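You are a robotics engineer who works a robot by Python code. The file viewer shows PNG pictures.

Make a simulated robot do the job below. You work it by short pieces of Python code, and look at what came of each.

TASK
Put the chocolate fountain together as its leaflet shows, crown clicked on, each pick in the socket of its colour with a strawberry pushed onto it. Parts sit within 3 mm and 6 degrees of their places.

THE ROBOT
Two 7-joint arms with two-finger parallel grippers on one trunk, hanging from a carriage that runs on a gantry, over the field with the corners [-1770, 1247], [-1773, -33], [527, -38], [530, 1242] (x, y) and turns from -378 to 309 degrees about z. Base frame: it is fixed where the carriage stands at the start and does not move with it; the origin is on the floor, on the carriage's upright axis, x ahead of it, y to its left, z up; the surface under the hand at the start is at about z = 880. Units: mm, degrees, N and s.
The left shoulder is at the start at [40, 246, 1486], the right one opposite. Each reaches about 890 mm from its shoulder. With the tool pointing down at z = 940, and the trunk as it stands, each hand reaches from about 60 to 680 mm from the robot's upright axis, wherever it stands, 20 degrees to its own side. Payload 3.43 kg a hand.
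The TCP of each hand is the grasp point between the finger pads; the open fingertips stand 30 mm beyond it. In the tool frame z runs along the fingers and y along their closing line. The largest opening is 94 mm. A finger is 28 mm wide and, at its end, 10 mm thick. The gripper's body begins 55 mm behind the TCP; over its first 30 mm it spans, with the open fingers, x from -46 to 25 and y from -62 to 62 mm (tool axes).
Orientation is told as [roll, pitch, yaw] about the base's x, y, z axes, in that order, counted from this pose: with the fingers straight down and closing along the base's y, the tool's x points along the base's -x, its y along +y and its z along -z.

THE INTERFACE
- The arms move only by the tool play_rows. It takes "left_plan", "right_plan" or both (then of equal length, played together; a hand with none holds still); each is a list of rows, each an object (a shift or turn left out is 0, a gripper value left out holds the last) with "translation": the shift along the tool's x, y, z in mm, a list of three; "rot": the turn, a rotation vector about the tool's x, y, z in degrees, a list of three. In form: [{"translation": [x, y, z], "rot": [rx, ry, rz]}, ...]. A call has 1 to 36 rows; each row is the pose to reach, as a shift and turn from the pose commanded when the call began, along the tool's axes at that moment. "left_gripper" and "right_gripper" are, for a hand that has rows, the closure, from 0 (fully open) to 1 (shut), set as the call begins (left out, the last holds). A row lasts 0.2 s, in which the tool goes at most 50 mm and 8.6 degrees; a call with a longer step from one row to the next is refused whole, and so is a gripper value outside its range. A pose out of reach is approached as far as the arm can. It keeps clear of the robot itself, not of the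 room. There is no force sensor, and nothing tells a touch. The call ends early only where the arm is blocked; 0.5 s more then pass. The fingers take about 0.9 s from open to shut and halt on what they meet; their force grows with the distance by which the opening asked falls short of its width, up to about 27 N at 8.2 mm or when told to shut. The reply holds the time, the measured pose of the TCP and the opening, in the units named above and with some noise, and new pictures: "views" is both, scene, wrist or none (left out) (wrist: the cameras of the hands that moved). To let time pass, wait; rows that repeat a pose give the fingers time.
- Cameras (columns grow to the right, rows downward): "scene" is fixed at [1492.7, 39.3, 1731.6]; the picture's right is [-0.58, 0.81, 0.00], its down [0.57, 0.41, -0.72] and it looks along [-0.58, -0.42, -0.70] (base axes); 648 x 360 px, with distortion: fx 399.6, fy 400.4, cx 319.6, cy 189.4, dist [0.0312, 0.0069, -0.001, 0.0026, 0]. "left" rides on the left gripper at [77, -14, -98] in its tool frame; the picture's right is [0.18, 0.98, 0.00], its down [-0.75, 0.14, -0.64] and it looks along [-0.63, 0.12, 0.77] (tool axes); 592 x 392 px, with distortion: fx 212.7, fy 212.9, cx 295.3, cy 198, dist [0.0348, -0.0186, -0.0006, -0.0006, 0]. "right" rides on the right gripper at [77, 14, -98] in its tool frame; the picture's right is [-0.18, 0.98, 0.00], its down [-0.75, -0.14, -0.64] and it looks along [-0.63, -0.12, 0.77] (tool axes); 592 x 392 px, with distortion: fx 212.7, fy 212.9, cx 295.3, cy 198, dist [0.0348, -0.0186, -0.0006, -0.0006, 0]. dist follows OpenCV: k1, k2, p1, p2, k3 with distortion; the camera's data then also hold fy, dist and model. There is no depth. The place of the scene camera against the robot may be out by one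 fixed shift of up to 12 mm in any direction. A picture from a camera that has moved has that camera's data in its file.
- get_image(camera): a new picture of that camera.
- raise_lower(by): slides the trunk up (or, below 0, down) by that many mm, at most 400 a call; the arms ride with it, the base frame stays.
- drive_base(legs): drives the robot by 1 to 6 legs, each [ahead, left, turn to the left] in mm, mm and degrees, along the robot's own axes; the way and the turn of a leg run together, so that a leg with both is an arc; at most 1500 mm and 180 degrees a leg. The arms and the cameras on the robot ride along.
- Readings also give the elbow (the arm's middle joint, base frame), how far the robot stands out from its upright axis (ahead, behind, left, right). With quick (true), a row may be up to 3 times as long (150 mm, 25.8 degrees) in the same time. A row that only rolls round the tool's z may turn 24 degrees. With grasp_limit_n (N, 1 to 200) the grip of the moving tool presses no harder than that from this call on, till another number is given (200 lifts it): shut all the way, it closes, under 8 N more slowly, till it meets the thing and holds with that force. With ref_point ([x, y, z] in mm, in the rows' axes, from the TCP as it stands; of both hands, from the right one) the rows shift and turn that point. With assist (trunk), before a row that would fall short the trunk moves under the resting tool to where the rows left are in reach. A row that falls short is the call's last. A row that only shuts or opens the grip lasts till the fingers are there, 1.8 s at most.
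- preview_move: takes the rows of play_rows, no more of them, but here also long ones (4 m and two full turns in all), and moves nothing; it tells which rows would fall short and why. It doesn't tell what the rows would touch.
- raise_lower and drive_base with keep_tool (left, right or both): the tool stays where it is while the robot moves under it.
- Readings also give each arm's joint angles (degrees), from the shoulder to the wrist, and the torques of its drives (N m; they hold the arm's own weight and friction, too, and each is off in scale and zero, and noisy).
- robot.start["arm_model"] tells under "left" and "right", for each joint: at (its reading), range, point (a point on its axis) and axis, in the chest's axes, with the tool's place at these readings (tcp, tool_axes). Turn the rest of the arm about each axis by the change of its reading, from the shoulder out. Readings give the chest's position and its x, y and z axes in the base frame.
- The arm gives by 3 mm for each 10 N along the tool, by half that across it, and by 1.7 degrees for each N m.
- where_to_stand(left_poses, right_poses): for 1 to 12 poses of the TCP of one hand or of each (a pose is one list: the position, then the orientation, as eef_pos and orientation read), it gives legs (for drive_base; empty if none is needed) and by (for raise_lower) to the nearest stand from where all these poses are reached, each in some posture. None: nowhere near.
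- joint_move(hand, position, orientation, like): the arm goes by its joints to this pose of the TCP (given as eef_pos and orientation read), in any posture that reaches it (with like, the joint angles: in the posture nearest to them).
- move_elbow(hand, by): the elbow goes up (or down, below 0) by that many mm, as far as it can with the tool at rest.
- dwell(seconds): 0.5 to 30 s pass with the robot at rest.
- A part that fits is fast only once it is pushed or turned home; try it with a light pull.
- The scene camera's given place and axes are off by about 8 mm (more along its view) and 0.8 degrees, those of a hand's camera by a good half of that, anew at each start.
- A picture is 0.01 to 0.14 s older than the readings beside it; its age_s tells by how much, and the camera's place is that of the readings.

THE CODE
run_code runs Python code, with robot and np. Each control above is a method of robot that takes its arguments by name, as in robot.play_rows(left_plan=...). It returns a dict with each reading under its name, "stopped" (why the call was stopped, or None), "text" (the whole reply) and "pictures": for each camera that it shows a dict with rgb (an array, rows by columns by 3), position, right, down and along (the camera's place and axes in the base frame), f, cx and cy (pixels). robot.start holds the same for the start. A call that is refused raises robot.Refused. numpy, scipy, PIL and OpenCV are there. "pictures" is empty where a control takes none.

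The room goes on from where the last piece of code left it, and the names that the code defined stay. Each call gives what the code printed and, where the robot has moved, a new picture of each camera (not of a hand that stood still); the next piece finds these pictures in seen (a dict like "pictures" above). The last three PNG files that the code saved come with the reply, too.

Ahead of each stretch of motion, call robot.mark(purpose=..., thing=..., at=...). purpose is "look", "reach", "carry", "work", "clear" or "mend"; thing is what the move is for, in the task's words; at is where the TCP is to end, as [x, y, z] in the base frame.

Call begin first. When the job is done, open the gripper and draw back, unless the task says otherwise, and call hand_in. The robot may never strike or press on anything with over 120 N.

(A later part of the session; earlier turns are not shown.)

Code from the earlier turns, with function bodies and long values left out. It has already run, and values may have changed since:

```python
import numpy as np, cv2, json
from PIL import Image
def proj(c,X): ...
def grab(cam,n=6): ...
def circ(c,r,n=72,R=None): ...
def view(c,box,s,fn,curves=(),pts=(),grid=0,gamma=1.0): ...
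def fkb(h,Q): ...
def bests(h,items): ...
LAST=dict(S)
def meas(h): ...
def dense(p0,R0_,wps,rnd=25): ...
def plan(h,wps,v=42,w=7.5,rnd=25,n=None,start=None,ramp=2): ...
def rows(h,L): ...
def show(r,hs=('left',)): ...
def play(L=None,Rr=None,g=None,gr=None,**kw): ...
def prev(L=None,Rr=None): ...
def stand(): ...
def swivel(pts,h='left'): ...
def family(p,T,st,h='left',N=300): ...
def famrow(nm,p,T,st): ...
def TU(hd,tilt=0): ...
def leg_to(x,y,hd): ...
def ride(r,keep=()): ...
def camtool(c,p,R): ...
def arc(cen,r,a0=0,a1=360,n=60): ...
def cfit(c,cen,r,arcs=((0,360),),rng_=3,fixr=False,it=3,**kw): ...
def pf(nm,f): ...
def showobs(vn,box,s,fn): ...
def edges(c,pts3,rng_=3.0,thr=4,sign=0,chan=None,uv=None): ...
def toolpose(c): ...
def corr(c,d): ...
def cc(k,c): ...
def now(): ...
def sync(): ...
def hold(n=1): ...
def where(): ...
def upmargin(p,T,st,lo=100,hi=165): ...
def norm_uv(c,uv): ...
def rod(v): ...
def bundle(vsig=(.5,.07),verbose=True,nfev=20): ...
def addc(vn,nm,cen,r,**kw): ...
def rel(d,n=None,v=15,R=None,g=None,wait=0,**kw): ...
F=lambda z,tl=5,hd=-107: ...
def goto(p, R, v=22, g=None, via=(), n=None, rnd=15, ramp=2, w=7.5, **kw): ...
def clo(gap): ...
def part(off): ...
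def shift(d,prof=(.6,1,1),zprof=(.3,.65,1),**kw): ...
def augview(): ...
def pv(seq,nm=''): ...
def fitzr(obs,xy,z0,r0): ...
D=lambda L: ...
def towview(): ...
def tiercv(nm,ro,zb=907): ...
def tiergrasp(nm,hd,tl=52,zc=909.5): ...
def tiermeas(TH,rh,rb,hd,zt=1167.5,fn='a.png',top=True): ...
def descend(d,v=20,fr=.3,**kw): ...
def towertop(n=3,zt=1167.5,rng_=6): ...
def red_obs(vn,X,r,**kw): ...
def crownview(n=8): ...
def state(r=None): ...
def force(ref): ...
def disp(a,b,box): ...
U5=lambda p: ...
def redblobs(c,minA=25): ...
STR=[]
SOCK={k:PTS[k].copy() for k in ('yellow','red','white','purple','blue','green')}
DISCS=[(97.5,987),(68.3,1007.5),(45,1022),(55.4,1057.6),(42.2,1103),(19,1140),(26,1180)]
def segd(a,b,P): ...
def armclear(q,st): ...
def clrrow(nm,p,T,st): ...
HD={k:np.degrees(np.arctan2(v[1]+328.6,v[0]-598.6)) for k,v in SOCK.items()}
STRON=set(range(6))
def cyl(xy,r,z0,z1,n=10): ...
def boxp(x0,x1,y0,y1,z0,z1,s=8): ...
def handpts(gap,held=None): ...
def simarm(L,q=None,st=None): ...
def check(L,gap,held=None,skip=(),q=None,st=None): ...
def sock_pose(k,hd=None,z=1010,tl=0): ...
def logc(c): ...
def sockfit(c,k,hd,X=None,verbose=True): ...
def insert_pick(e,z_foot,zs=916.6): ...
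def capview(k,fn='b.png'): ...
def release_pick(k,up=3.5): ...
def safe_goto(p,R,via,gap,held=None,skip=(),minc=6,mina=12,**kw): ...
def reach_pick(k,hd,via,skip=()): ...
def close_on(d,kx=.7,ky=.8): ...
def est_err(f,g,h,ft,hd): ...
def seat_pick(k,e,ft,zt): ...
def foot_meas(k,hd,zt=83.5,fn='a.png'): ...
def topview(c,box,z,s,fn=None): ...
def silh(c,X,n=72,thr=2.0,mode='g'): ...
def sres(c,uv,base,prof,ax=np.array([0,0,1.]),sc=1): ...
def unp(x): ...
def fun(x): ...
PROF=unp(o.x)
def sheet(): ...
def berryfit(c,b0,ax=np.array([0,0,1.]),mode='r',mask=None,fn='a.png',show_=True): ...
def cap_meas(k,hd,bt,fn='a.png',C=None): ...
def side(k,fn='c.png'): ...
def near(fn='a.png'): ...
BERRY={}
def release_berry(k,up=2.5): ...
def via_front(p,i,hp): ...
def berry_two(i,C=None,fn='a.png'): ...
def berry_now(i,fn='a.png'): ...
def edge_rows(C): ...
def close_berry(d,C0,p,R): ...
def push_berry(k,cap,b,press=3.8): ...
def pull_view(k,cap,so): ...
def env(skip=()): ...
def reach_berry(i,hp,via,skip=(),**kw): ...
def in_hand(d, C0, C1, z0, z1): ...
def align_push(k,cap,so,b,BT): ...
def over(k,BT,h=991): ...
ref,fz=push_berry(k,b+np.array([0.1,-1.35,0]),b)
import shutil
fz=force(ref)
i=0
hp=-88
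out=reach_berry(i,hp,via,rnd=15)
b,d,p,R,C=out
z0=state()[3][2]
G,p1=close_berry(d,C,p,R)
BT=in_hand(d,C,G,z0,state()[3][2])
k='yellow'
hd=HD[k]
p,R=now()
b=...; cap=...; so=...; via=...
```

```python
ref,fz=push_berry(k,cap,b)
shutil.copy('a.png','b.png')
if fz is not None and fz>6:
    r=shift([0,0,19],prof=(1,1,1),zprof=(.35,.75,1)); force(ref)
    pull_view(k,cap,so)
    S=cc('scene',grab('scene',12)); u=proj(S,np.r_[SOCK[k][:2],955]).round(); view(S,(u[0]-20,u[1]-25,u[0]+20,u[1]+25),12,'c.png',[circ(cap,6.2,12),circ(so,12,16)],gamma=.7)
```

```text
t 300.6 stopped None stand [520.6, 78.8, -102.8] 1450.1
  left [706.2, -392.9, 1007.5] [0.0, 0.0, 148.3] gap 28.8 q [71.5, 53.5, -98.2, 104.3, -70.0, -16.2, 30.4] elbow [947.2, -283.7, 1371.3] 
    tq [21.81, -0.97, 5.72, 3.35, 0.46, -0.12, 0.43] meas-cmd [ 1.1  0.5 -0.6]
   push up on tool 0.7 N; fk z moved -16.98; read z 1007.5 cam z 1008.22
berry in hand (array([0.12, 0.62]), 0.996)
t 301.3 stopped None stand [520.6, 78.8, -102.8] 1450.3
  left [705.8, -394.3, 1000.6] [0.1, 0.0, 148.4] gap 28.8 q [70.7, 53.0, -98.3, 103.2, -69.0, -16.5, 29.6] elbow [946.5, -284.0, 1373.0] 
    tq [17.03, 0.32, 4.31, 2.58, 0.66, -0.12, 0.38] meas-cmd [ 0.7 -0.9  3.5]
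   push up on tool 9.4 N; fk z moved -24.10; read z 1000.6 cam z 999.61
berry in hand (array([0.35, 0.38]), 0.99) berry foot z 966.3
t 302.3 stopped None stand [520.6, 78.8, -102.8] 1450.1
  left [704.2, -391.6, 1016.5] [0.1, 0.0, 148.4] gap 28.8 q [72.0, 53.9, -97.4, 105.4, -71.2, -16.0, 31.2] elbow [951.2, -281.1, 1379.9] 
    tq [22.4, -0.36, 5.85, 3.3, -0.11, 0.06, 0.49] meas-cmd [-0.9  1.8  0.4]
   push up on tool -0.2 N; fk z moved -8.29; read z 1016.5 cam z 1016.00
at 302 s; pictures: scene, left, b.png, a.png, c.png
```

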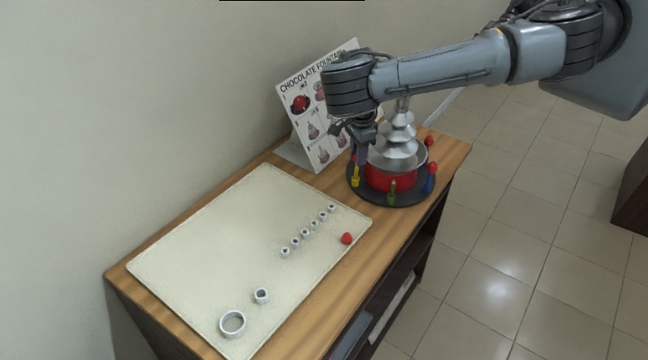

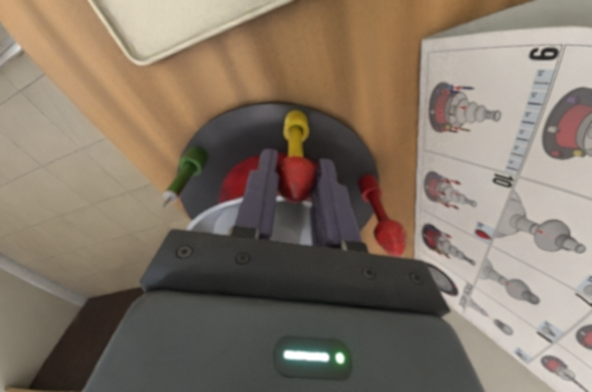

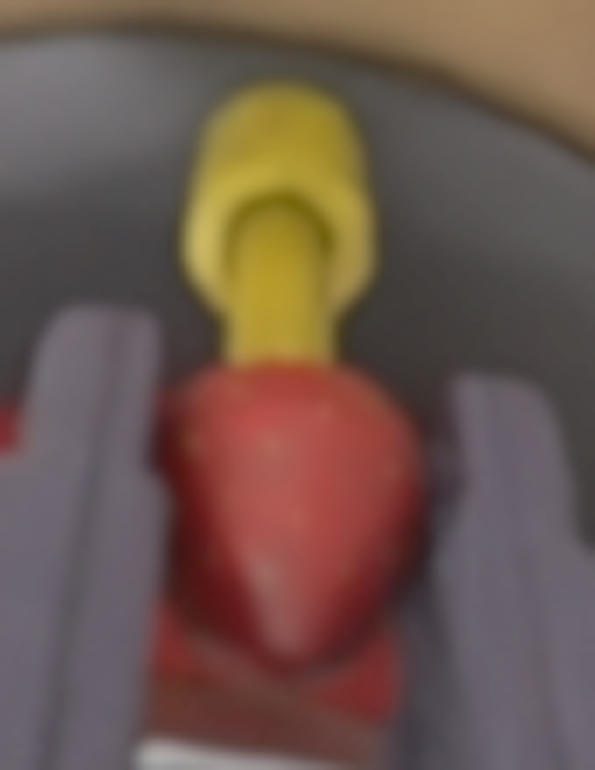

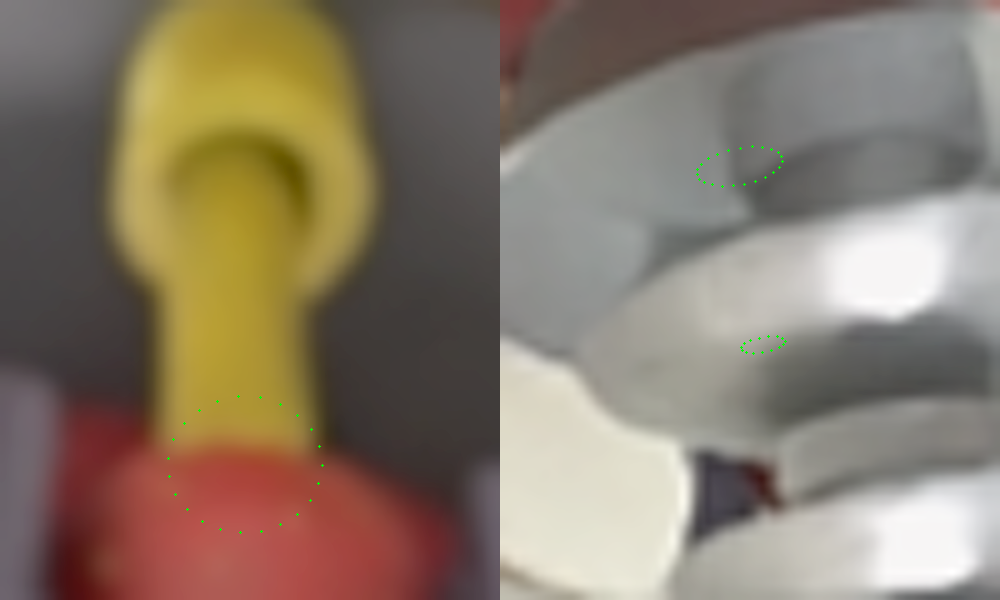

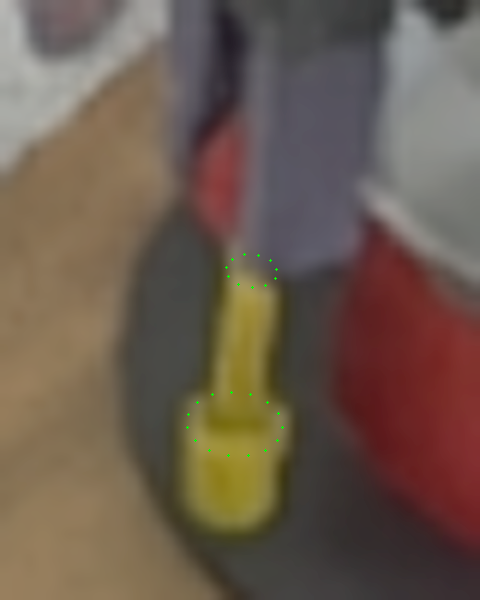

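```python
r=shift([0,0,-18.3],prof=(1,1,1),zprof=(.45,.82,1)); fz=force(ref)
release_berry('yellow',up=2.8)
p,R=now(); i=1; hp=-90
via=[((p[0]+4,p[1]-2,1046),TU(-31)),((765,-390,1048),TU(-42)),((STR[i][0]-15,STR[i][1]-12,1005),TU(-84))]
robot.mark(purpose='reach',thing='strawberry',at=[round(STR[i][0]),round(STR[i][1]),917])
r=safe_goto((STR[i][0],STR[i][1]-2,958),TU(hp),via,52,rnd=15)
if r:
    b,d,p,R,C=berry_now(i,'c.png'); topview(cc('left',C),(845,-345,965,-245),889,6,'a.png')
```

```text
t 303.2 stopped None stand [520.6, 78.8, -102.8] 1450.3
  left [704.7, -393.2, 1001.4] [0.0, 0.1, 148.5] gap 28.8 q [70.4, 52.9, -97.8, 103.1, -69.4, -16.6, 29.6] elbow [946.2, -283.7, 1368.5] 
    tq [19.57, -0.62, 5.36, 2.68, 0.44, -0.23, 0.46] meas-cmd [-0.4  0.2  3.6]
   push up on tool 4.4 N; fk z moved -23.81; read z 1001.4 cam z 1000.37
t 304.0 stopped None stand [520.6, 78.8, -102.8] 1450.1
  left [704.6, -392.7, 1001.4] [0.0, 0.1, 148.5] gap 51.8 q [70.5, 53.0, -97.8, 103.2, -69.5, -16.5, 29.7] elbow [946.2, -283.7, 1368.5] 
    tq [23.46, 0.13, 5.83, 3.84, 0.24, -0.03, 0.53] meas-cmd [-0.5  0.7  0.8]
  clear {'fountain': 16, 'set yellow': 10, 'straw1': 22, 'rim': 38} arm 44 q end [  65.   83. -109.  110.  -49.  -17.  -56.] swivel 126
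t 306.8 stopped None stand [520.6, 78.8, -102.8] 1449.0
  left [905.4, -297.2, 956.0] [-0.2, -0.2, 89.9] gap 51.8 q [63.1, 83.2, -107.5, 110.1, -48.6, -16.8, -55.8] elbow [1063.9, -149.3, 1408.6] 
    tq [11.59, 3.52, 4.67, 4.03, 0.42, -0.09, 0.41] meas-cmd [ 2.5  0.2 -0.6]
  tool [ 904.85 -298.1   955.56] [-0.09 -0.28 89.92] err [ 1.7  -0.14 -2.44] ang [ 0.28 -0.09 -0.08]
  berry [ 902.94 -296.88  883.  ] scale 1.009 n 48 res 0.13
  tool [ 904.85 -298.1   955.56] berry(h10) in tool [-0.91  2.   62.56]
at 307 s; pictures: scene, left, b.png, c.png, a.png
```

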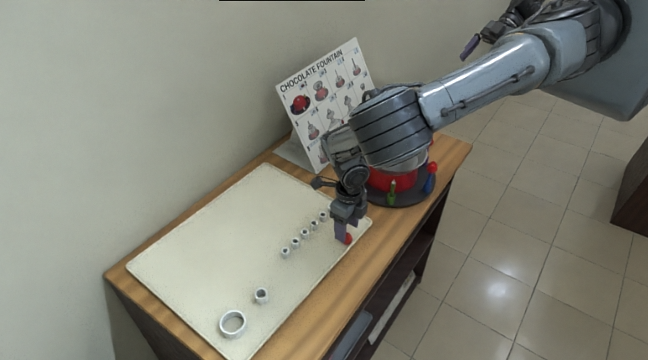

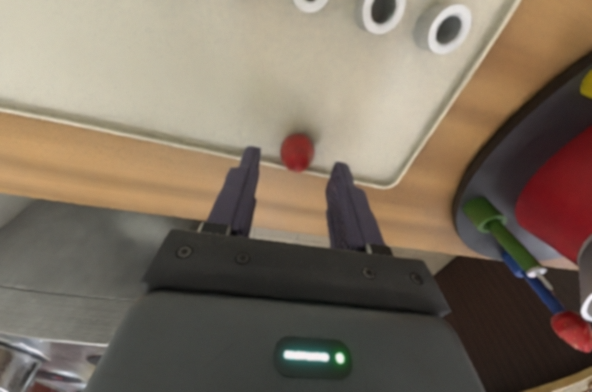

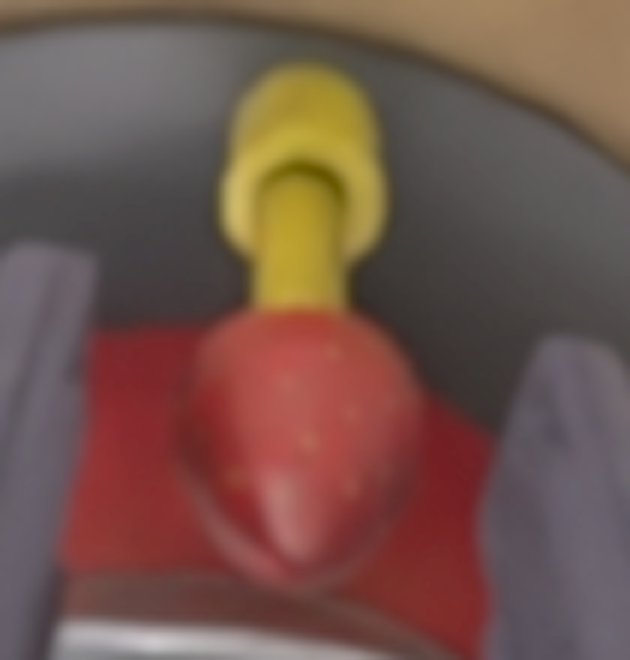

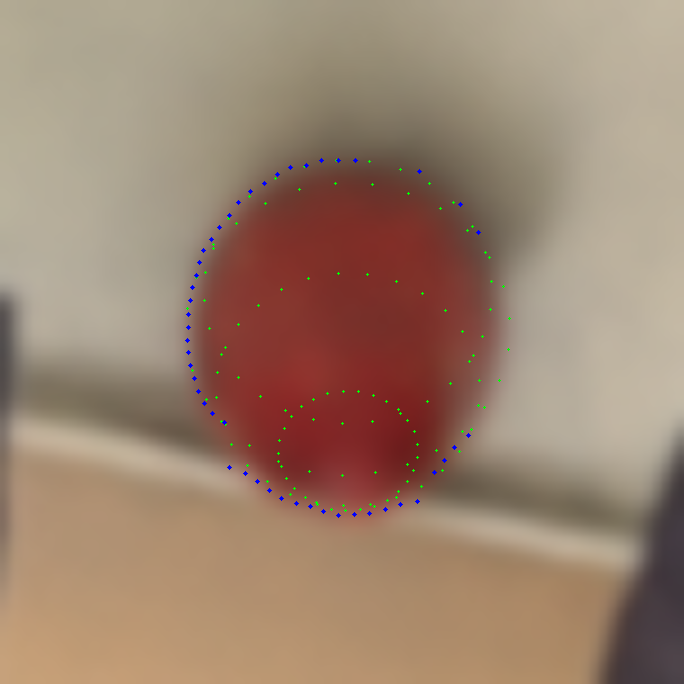

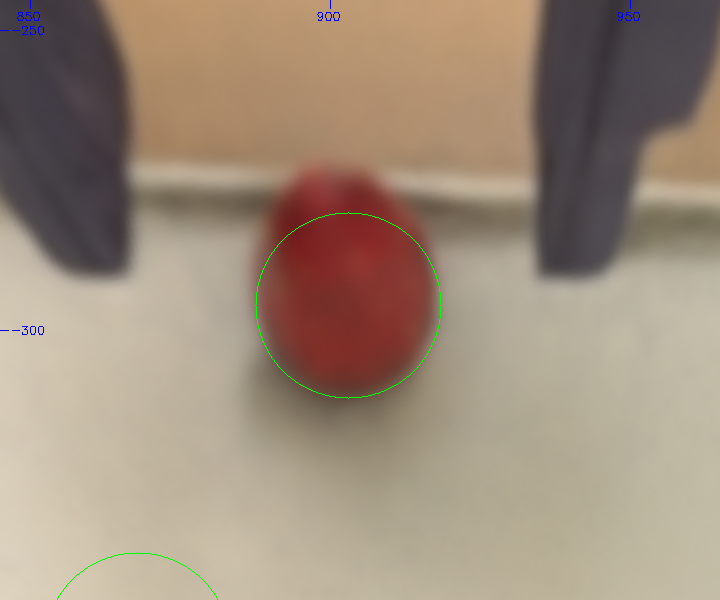

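```python
tip=p+R@[-2,0.4,d[2]]; e=(b-tip)[:2]; print(e)
r=descend([e[0]*.8,e[1]*.8,916.5-p[2]],v=16)
out=berry_now(i)
```

```text
[-1.60510308 -1.08678129]
t 308.2 stopped None stand [520.6, 78.8, -102.8] 1451.4
  left [903.4, -297.9, 918.1] [-0.2, -0.2, 90.0] gap 51.8 q [61.1, 78.2, -111.5, 104.4, -42.1, -16.6, -56.7] elbow [1048.4, -170.4, 1393.6] 
    tq [11.65, 3.5, 4.25, 3.34, 0.5, -0.2, 0.38] meas-cmd [1.7 0.4 0.6]
  berry [ 902.66 -296.35  883.  ] scale 1.009 n 56 res 0.20
  tool [ 903.03 -299.72  919.92] berry(h10) in tool [-3.29  0.38 26.93]
at 308 s; pictures: scene, left, a.png
```

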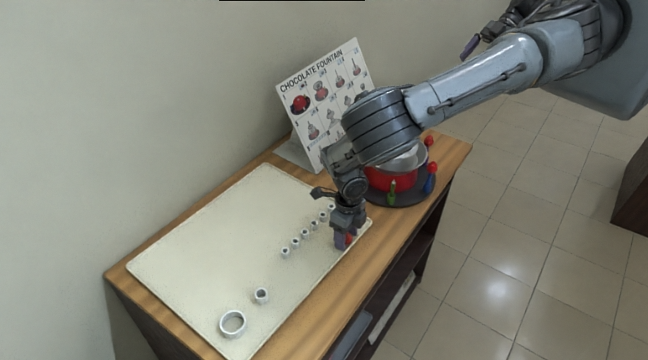

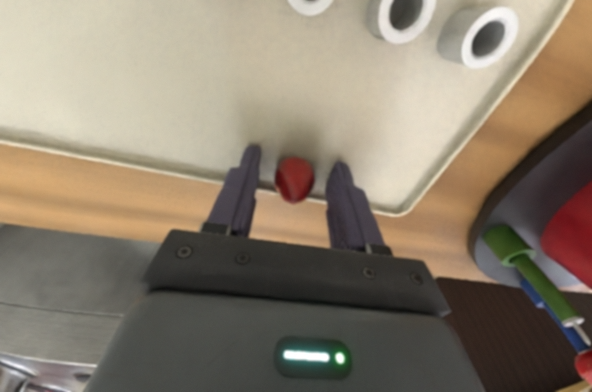

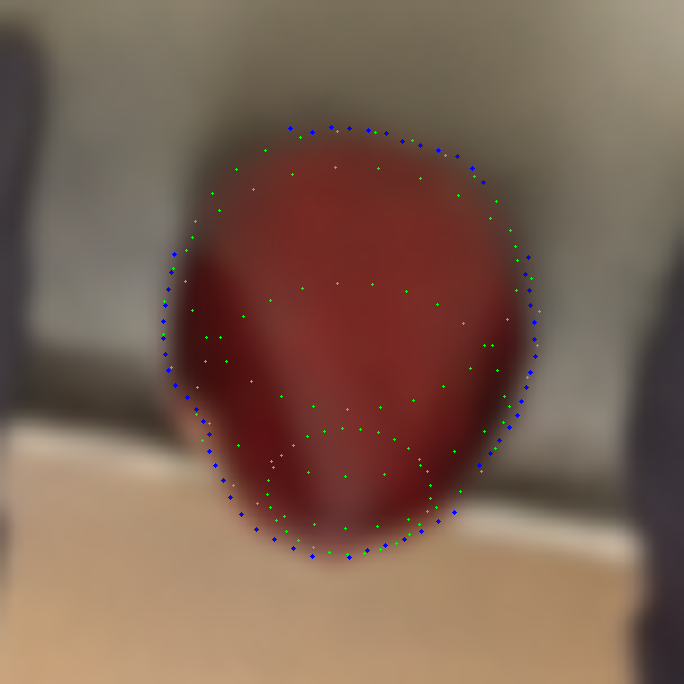

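```python
b,d,p,R,C=out
d=d+np.array([0.5,0,-0.8]); p=p-np.array([0,0,0.8])
z0=state()[3][2]
G,p1=close_berry(np.array([-1.5,0.4]),C,p,R); BT=in_hand(d,C,G,z0,state()[3][2])
STRON.discard(1); k='green'; hd=HD[k]; p,R=now()
if 27<LAST['left_finger_gap']<31:
    robot.mark(purpose='carry',thing='strawberry',at=[707,-270,1000])
    via=[((p[0],p[1],968),TU(-84)),((p[0]-45,p[1]+8,1015),TU(-45)),((755,-262,1030),TU(12))]
    r=safe_goto(*over(k,BT),via,29,held=(15,34),skip=('set '+k,'rim'),w=8.3)
    if r: cap,so,b,c=cap_meas(k,hd,BT)
```

```text
t 309.7 stopped None stand [520.6, 78.8, -102.8] 1451.4
  left [903.2, -298.6, 914.3] [-0.1, -0.1, 90.0] gap 28.8 q [60.6, 78.0, -111.7, 104.2, -41.4, -16.6, -56.9] elbow [1049.3, -173.0, 1394.5] 
    tq [12.42, 4.0, 4.04, 3.51, 0.21, -0.08, 0.46] meas-cmd [ 1.5 -1.2 -0.4]
  tool [ 902.67 -297.86  915.02] edges before (np.float64(156.0), np.float64(202.7)) after (np.float64(155.9), np.float64(204.9))
  edge shift [-0.1  2.2] BT [-1.43  0.4  32.74]
  clear {'fountain': 14} arm 45 q end [  68.   60. -100.  127.  -73.  -26.  107.] swivel 106
t 313.6 stopped None stand [520.6, 78.8, -102.8] 1447.4
  left [706.1, -266.9, 1023.0] [0.0, 0.0, -151.3] gap 28.9 q [68.8, 59.6, -100.7, 128.3, -73.0, -26.2, 107.7] elbow [975.9, -260.0, 1374.3] 
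    tq [16.29, -0.65, 4.9, 3.96, 0.41, -0.13, 0.43] meas-cmd [-0.2  1.7 -0.4]
  tool [ 706.16 -268.52 1022.89] [   0.05    0.01 -151.23] err [-1.2   0.53 -0.84] ang [-0.04 -0.03 -0.2 ]
sock out [ 708.38 -269.76  916.6 ] r 12.00 n 24 res 0.11
cap [ 708.1  -270.32  967.  ] r 6.20 n 44 res 0.17
  berry foot [ 705.12 -269.58  990.16] cap-berry [  2.99  -0.74 -23.16] in tool [2.26 2.08 0.  ]
at 314 s; pictures: scene, left, b.png, a.png
```

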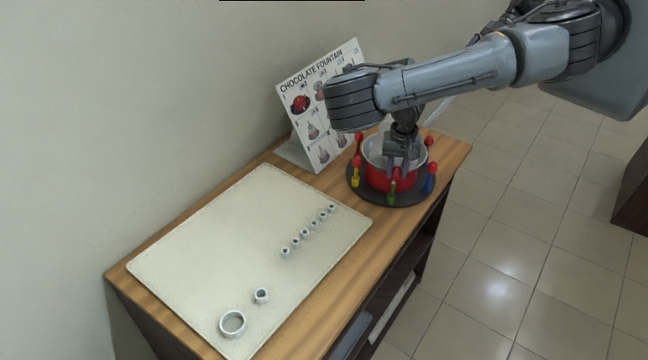

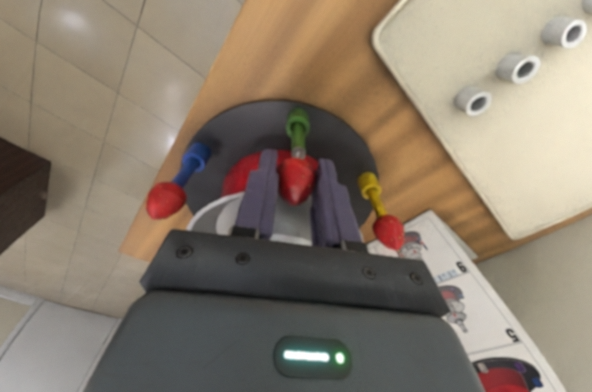

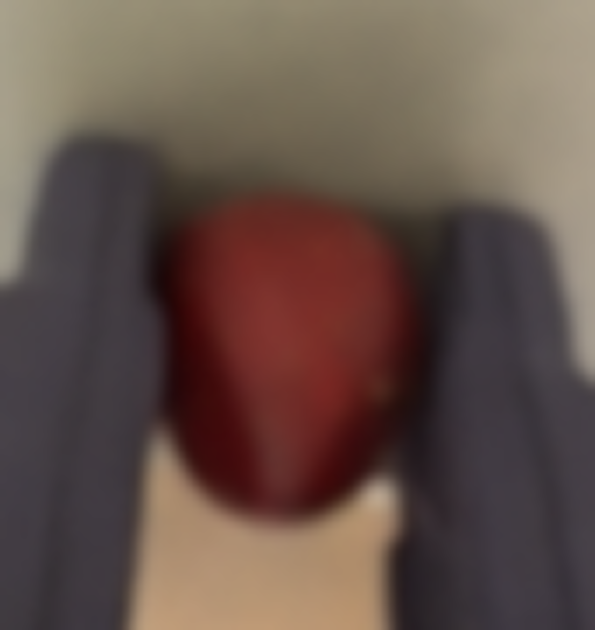

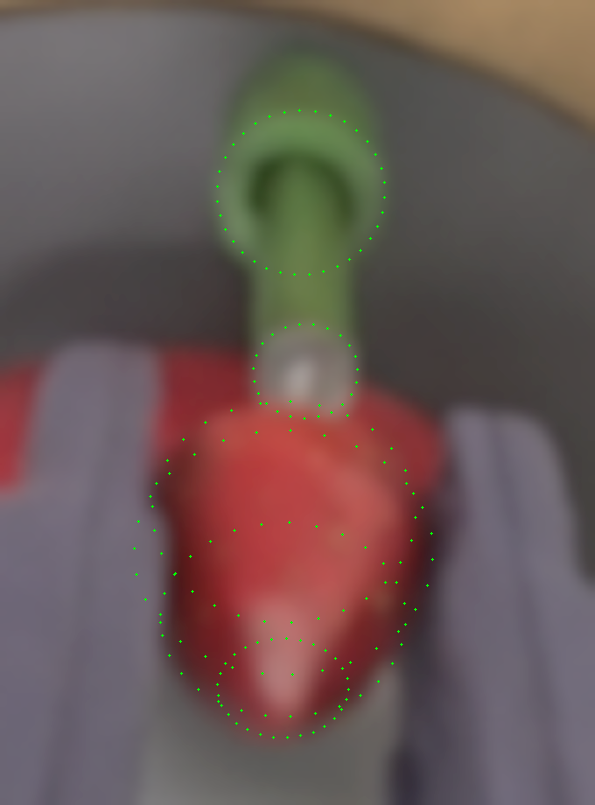

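```python
ref,fz=align_push(k,cap,so,b,BT)
if fz is not None and fz>6:
    shutil.copy('a.png','b.png')
    r=shift([0,0,19],prof=(1,1,1),zprof=(.35,.75,1)); force(ref)
    pull_view(k,cap,so)
```

```text
t 314.5 stopped None stand [520.6, 78.8, -102.8] 1447.4
  left [709.8, -268.3, 1018.2] [0.0, 0.1, -151.3] gap 28.9 q [68.1, 60.3, -100.9, 127.7, -72.0, -26.6, 106.1] elbow [982.5, -255.2, 1371.7] 
    tq [16.76, 0.36, 5.34, 4.84, 0.39, -0.03, 0.4] meas-cmd [0.8 1.  0.4]
sock out [ 707.79 -269.36  916.6 ] r 12.00 n 23 res 0.20
cap [ 707.92 -269.54  967.  ] r 6.20 n 39 res 0.17
  berry foot [ 710.   -269.25  986.46] cap-berry [ -2.08  -0.29 -19.46] in tool [-1.96 -0.75 -0.  ]
  left over [-2.29 -0.48]
at 315 s; pictures: scene, left, c.png
```

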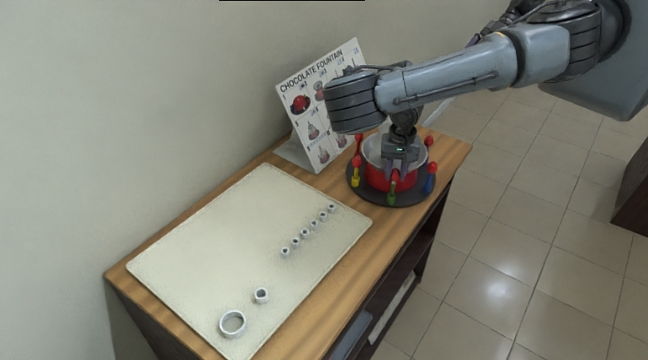

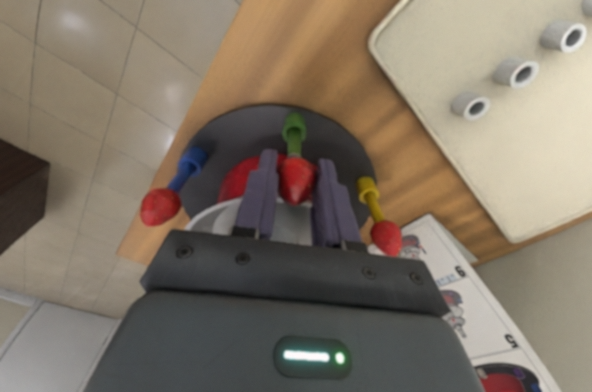

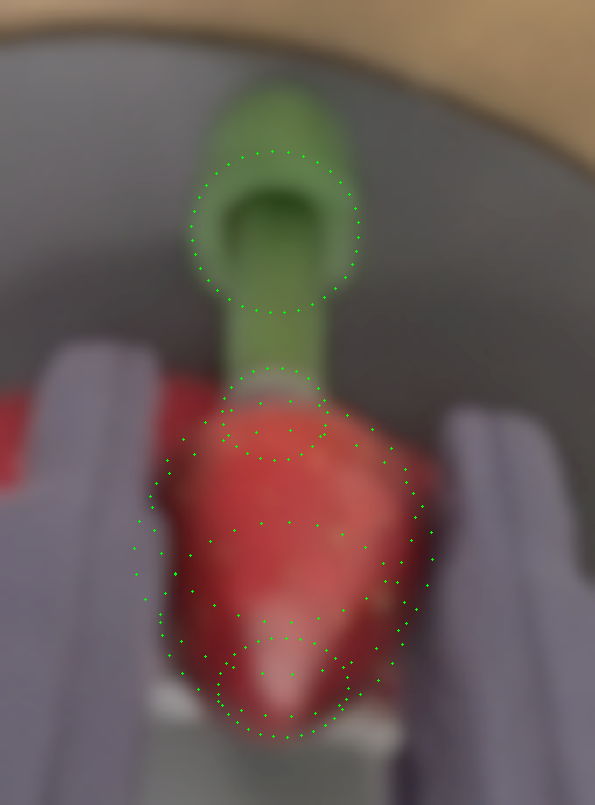

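```python
p,R=now(); b=p+R@BT-np.array([0,0,0.5])
ref,fz=push_berry(k,b+np.array([-1.5,-0.2,0]),b)
if fz is not None and fz>6:
    shutil.copy('a.png','b.png')
    r=shift([0,0,19],prof=(1,1,1),zprof=(.35,.75,1)); force(ref)
    pull_view(k,cap,so)
```

```text
t 315.8 stopped None stand [520.6, 78.8, -102.8] 1447.4
  left [708.8, -269.1, 1005.5] [0.0, 0.2, -151.2] gap 28.9 q [66.7, 59.5, -101.3, 126.0, -70.4, -27.6, 104.8] elbow [979.6, -257.4, 1368.0] 
    tq [16.5, 0.02, 4.58, 4.56, 0.28, -0.02, 0.44] meas-cmd [ 1.2  0.4 -1.3]
   push up on tool 2.5 N; fk z moved -11.69; read z 1005.5 cam z 1006.56
berry in hand (array([-0.13,  0.07]), 0.994)
t 316.7 stopped None stand [520.6, 78.8, -102.8] 1447.6
  left [708.9, -271.4, 998.9] [0.1, -0.2, -151.3] gap 29.0 q [65.6, 59.4, -101.5, 124.8, -68.9, -28.4, 103.4] elbow [979.6, -252.5, 1362.5] 
    tq [13.11, 0.85, 2.94, 3.48, 0.39, -0.16, 0.43] meas-cmd [ 1.3 -1.9  3.8]
   push up on tool 12.0 N; fk z moved -19.98; read z 998.9 cam z 998.99
berry in hand (array([-0.1 ,  0.28]), 0.984) berry foot z 966.0
t 317.5 stopped None stand [520.6, 78.8, -102.8] 1447.3
  left [709.6, -269.1, 1013.2] [0.1, -0.1, -151.3] gap 28.9 q [67.1, 60.1, -100.5, 127.1, -71.5, -27.2, 105.5] elbow [979.5, -256.5, 1365.0] 
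    tq [16.93, 0.87, 4.45, 4.92, -0.01, 0.19, 0.39] meas-cmd [ 2.   0.4 -0.9]
   push up on tool 1.7 N; fk z moved -4.43; read z 1013.2 cam z 1014.53
at 318 s; pictures: scene, left, b.png, a.png
```

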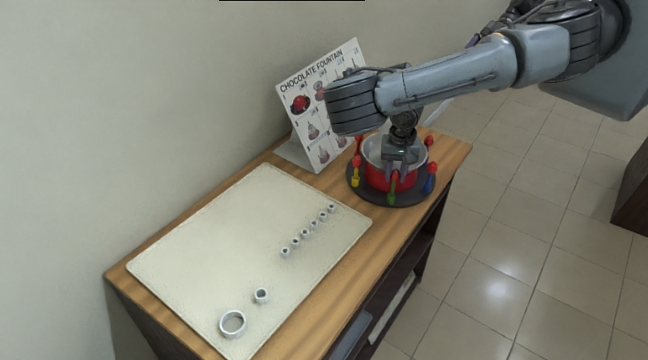

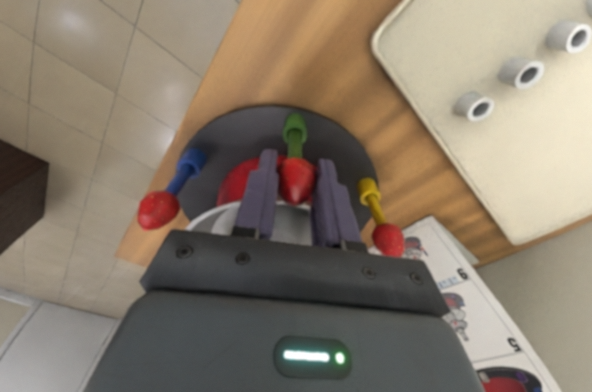

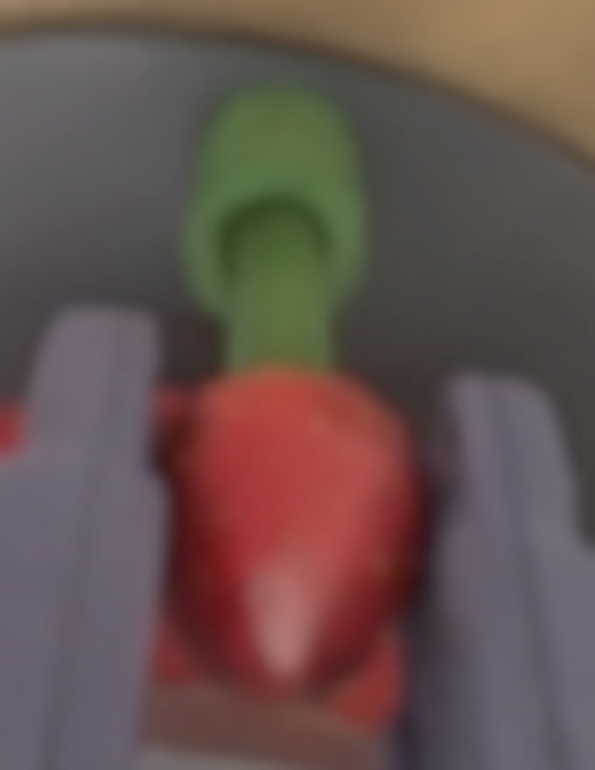

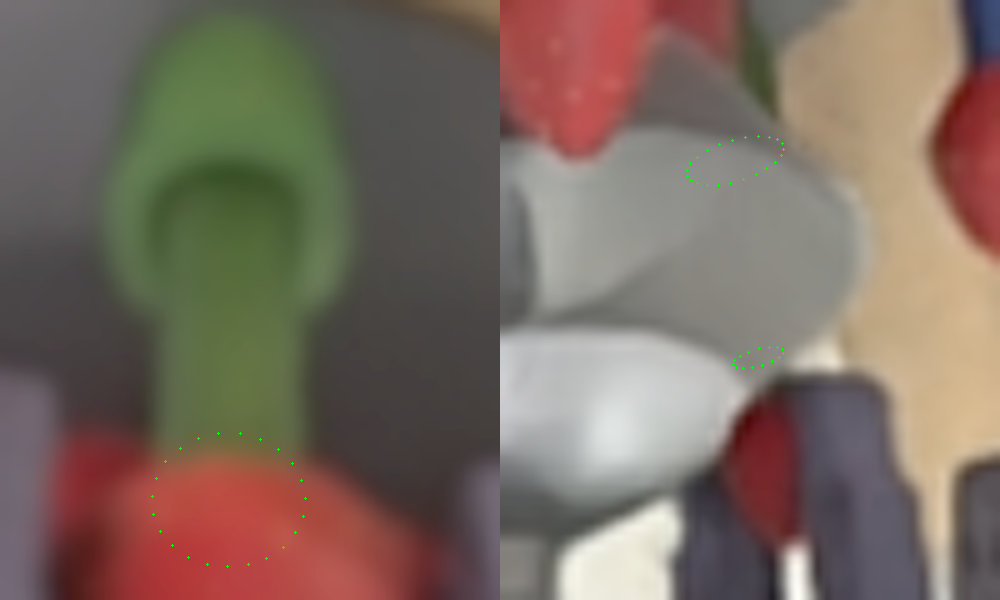

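```python
S=cc('scene',grab('scene',12)); u=proj(S,np.r_[SOCK[k][:2],960]).round(); view(S,(u[0]-20,u[1]-25,u[0]+20,u[1]+25),12,'c.png',[circ(cap,6.2,12),circ(so,12,16)],gamma=.7)
r=shift([0,0,-18.3],prof=(1,1,1),zprof=(.45,.82,1)); fz=force(ref)
release_berry('green',up=2.8)
p,R=now(); u_=np.array([np.cos(np.radians(29)),np.sin(np.radians(29)),0])
END=np.array([900,-330,1060.]); RE=TU(0,0)
via=[(p+u_*8+[0,0,25],TU(29)),(p+u_*50+[0,0,42],TU(28))]
for tl in (0,-15,15):
    L=plan('left',via+[(END,TU(0,tl))],v=40,rnd=15,w=7.5); check(L,52); prev(L); print(TU(0,tl)[:,2].round(2))
```

```text
t 318.4 stopped None stand [520.6, 78.8, -102.8] 1451.6
  left [707.6, -269.0, 999.2] [0.1, 0.0, -151.3] gap 28.9 q [66.3, 59.1, -102.6, 124.6, -68.5, -28.3, 103.5] elbow [976.4, -254.7, 1364.6] 
    tq [15.03, 0.42, 3.69, 3.72, 0.33, -0.07, 0.46] meas-cmd [-0.   0.5  3.4]
   push up on tool 7.5 N; fk z moved -17.44; read z 999.2 cam z 998.88
t 319.1 stopped None stand [520.6, 78.8, -102.8] 1451.3
  left [708.8, -269.0, 999.8] [0.1, 0.0, -151.3] gap 51.8 q [66.4, 59.1, -102.5, 124.8, -68.7, -28.2, 103.6] elbow [976.8, -257.7, 1362.3] 
    tq [17.48, 0.69, 4.95, 5.19, 0.2, -0.03, 0.45] meas-cmd [1.2 0.5 1.2]
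  clear {'fountain': 17, 'set green': 11} arm 45 q end [ 75.  88. -99. 117. -68. -11.  40.] swivel 114
8 rows: every row is in reach
[ 0.  0. -1.]
  clear {'fountain': 17, 'set green': 11} arm 45 q end [ 72.  93. -98. 113. -57.   4.  30.] swivel 116
8 rows: every row is in reach
[-0.26  0.   -0.97]
  clear {'fountain': 17, 'set green': 11} arm 45 q end [  77.   78. -101.  118.  -82.  -23.   54.] swivel 115
8 rows: every row is in reach
[ 0.26 -0.   -0.97]
at 319 s; pictures: scene, left, c.png, b.png
```

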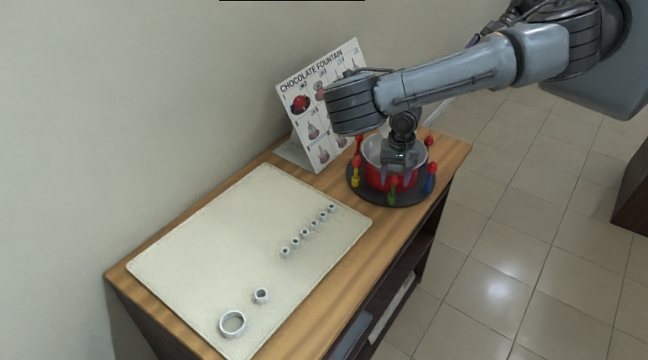

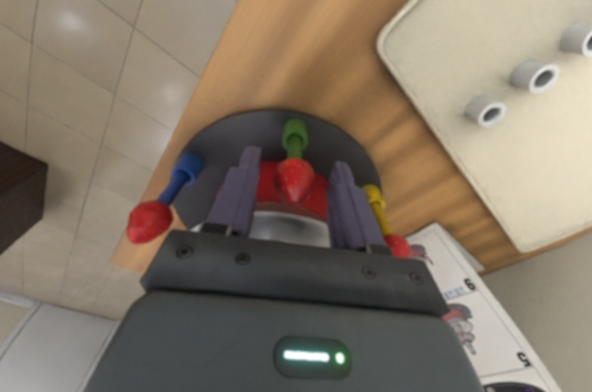

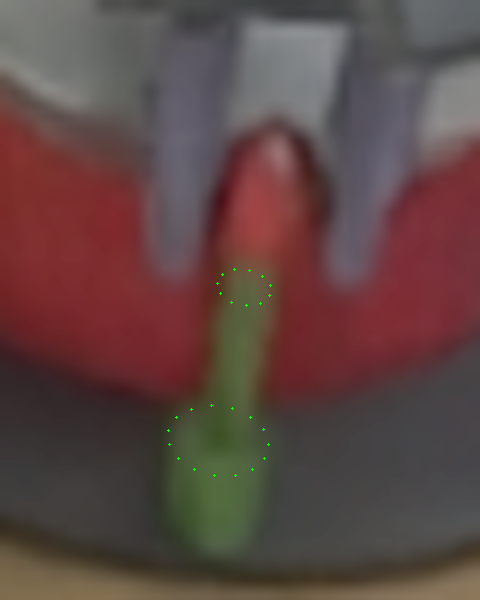

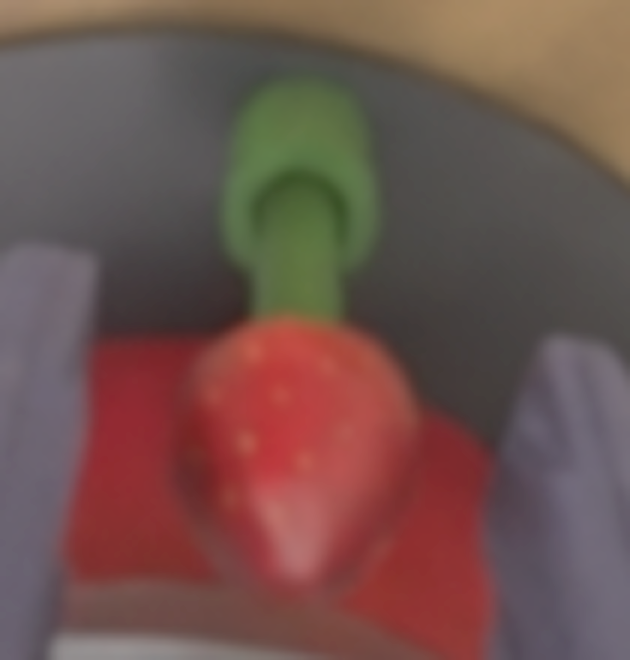

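```python
END=np.array([900,-320,1085.])
robot.mark(purpose='clear',thing='chocolate fountain',at=END.tolist())
r=safe_goto(END,TU(0,-32),via,94,rnd=15,g=0.0)
FL=cc('left',grab('left',16)); FR=cc('right',grab('right',16)); FS=cc('scene',grab('scene',16))
def model():
    cv=[]
    for k_ in SOCK:
        cv+=[circ(np.r_[SOCK[k_][:2],967+h],r_,14) for h,r_ in list(zip(*PROF))[2::3]]
    return cv+[circ((599.5,-328.7,z),r_,48) for r_,z in DISCS]
for c_,fn,s_ in ((FL,'a.png',4),(FR,'b.png',5),(FS,'c.png',7)):
    uv=proj(c_,np.vstack([circ((599.5,-328.7,885),150,24),circ((599.5,-328.7,1010),145,24),circ((599.5,-328.7,1190),30,8)])); lo=uv.min(0)-4; hi=uv.max(0)+4
    view(c_,(lo[0],lo[1],hi[0],hi[1]),s_,fn,gamma=.8)
```

```text
clear {'fountain': 23, 'set green': 31, 'set yellow': 55, 'set blue': 54} arm 45 q end [ 70.  99. -98. 109. -50.  24.  23.] swivel 118
t 321.6 stopped None stand [520.6, 78.8, -102.8] 1451.4
  left [898.2, -320.2, 1084.2] [0.4, -32.0, 180.0] gap 93.9 q [66.4, 100.0, -95.4, 109.8, -49.0, 24.1, 23.5] elbow [1085.8, -67.8, 1460.7] 
    tq [7.6, 3.33, 5.57, 2.43, 1.07, 0.27, 0.39] meas-cmd [-1.   0.2 -1.1]
  tool [ 899.75 -321.09 1085.25] [  0.35 -32.03 179.9 ] err [-0.25 -1.09  0.25] ang [-0.3   0.03  0.08]
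at 322 s; pictures: scene, left, a.png, b.png, c.png
```

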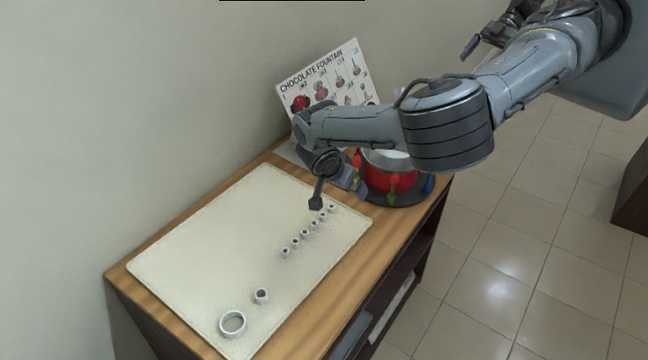

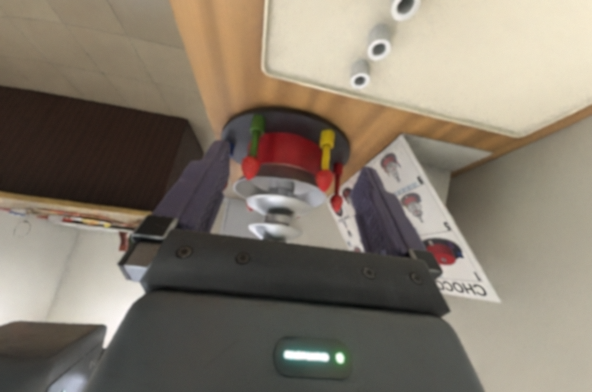

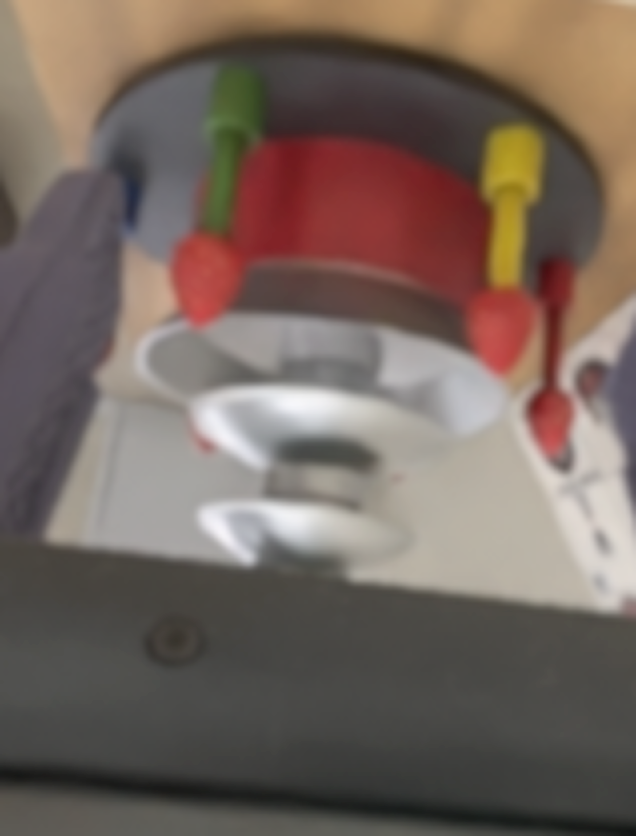

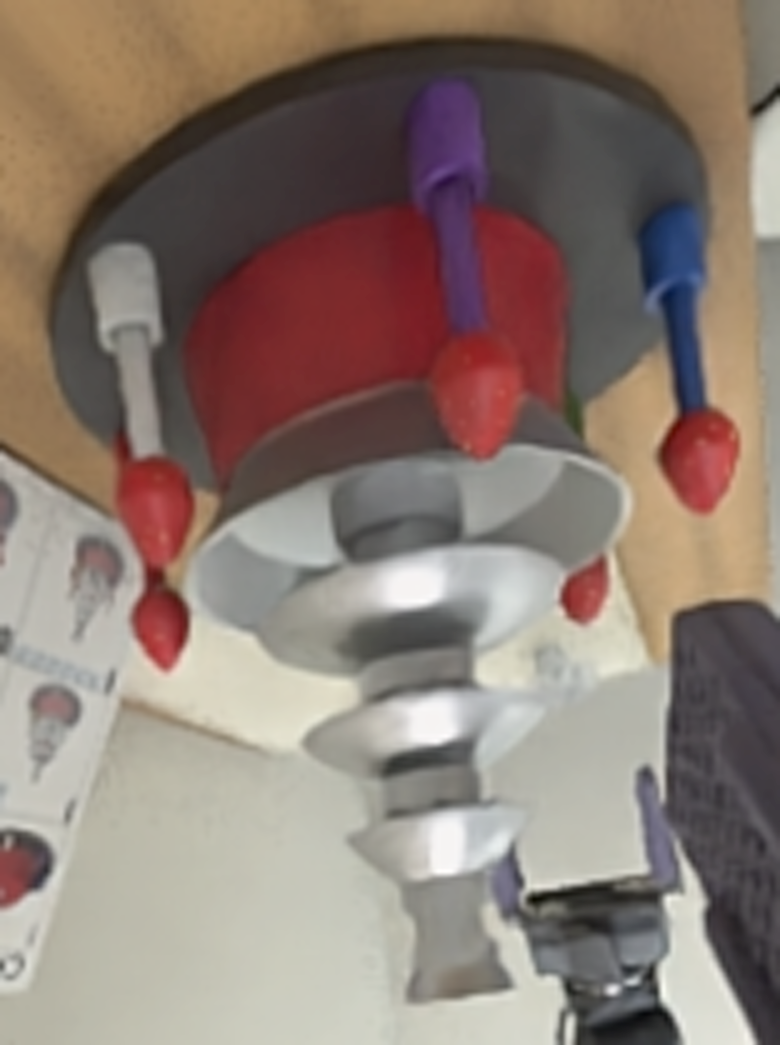

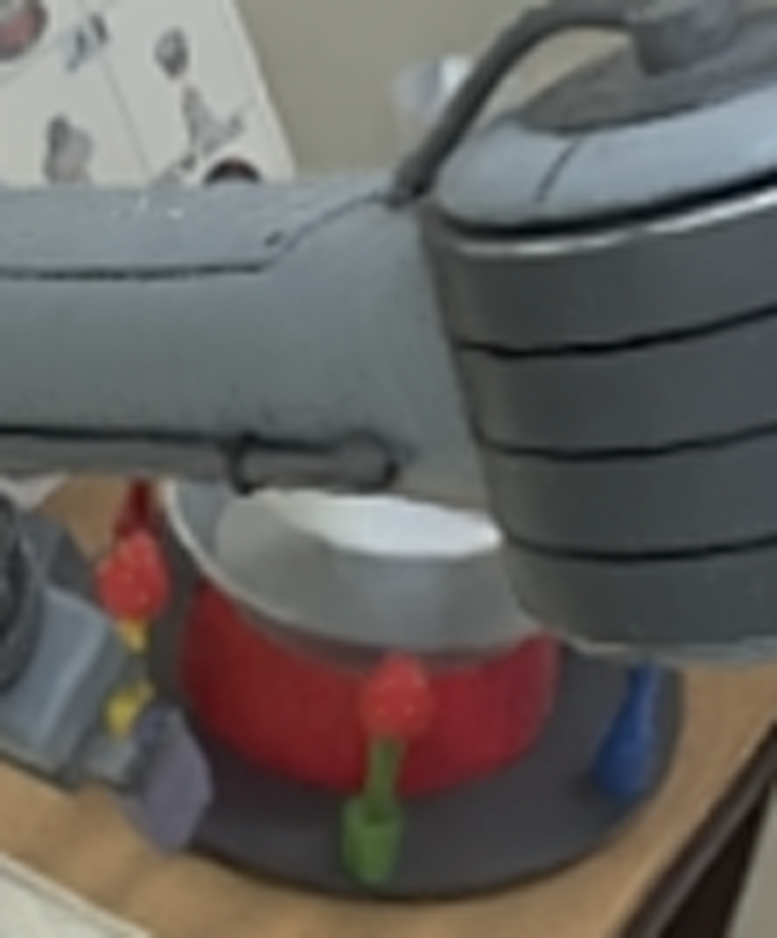

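```python
def model():
    cv=[]
    for k_ in SOCK:
        cv+=[circ(np.r_[SOCK[k_][:2],967+h],r_,20) for h,r_ in [list(zip(*PROF))[j] for j in (2,4,9)]]+[circ(SOCK[k_],12,16)]
    return cv+[circ((600.3,-329.3,z),r_,60) for r_,z in DISCS]
print(DISCS)
for c_,fn,s_,zt in ((FL,'a.png',6,1070),(FR,'b.png',6,1190)):
    uv=proj(c_,np.vstack([circ((599.5,-328.7,905),140,24),circ((599.5,-328.7,1010),145,24),circ((599.5,-328.7,zt),30,8)])); lo=uv.min(0)-2; hi=uv.max(0)+2
    view(c_,(lo[0],lo[1],hi[0],hi[1]),s_,fn,model(),gamma=.8)
ims=[]
for k_ in ('purple','blue','white','red','yellow','green'):
    c_=cc('left',BERRY[k_]); hd_=HD[k_]
    g=cfit(c_,SOCK[k_],12,rng_=3,thr=.3,arcs=((hd_+55,hd_+115),(hd_-115,hd_-55)),fixr=True); b_=np.r_[g[0][:2],967]
    ims.append(view(c_,(268,114,326,218),5,None,[circ(g[0],12,30)]+[circ(b_+[0,0,h],r_,30) for h,r_ in list(zip(*PROF))[2::2]],gamma=.7))
Image.fromarray(np.vstack([np.hstack(ims[:3]),np.hstack(ims[3:])])).save('c.png')
```

```text
[(97.5, 987), (68.3, 1007.5), (45, 1022), (55.4, 1057.6), (42.2, 1103), (19, 1140), (26, 1180)]
at 322 s; pictures: a.png, b.png, c.png
```

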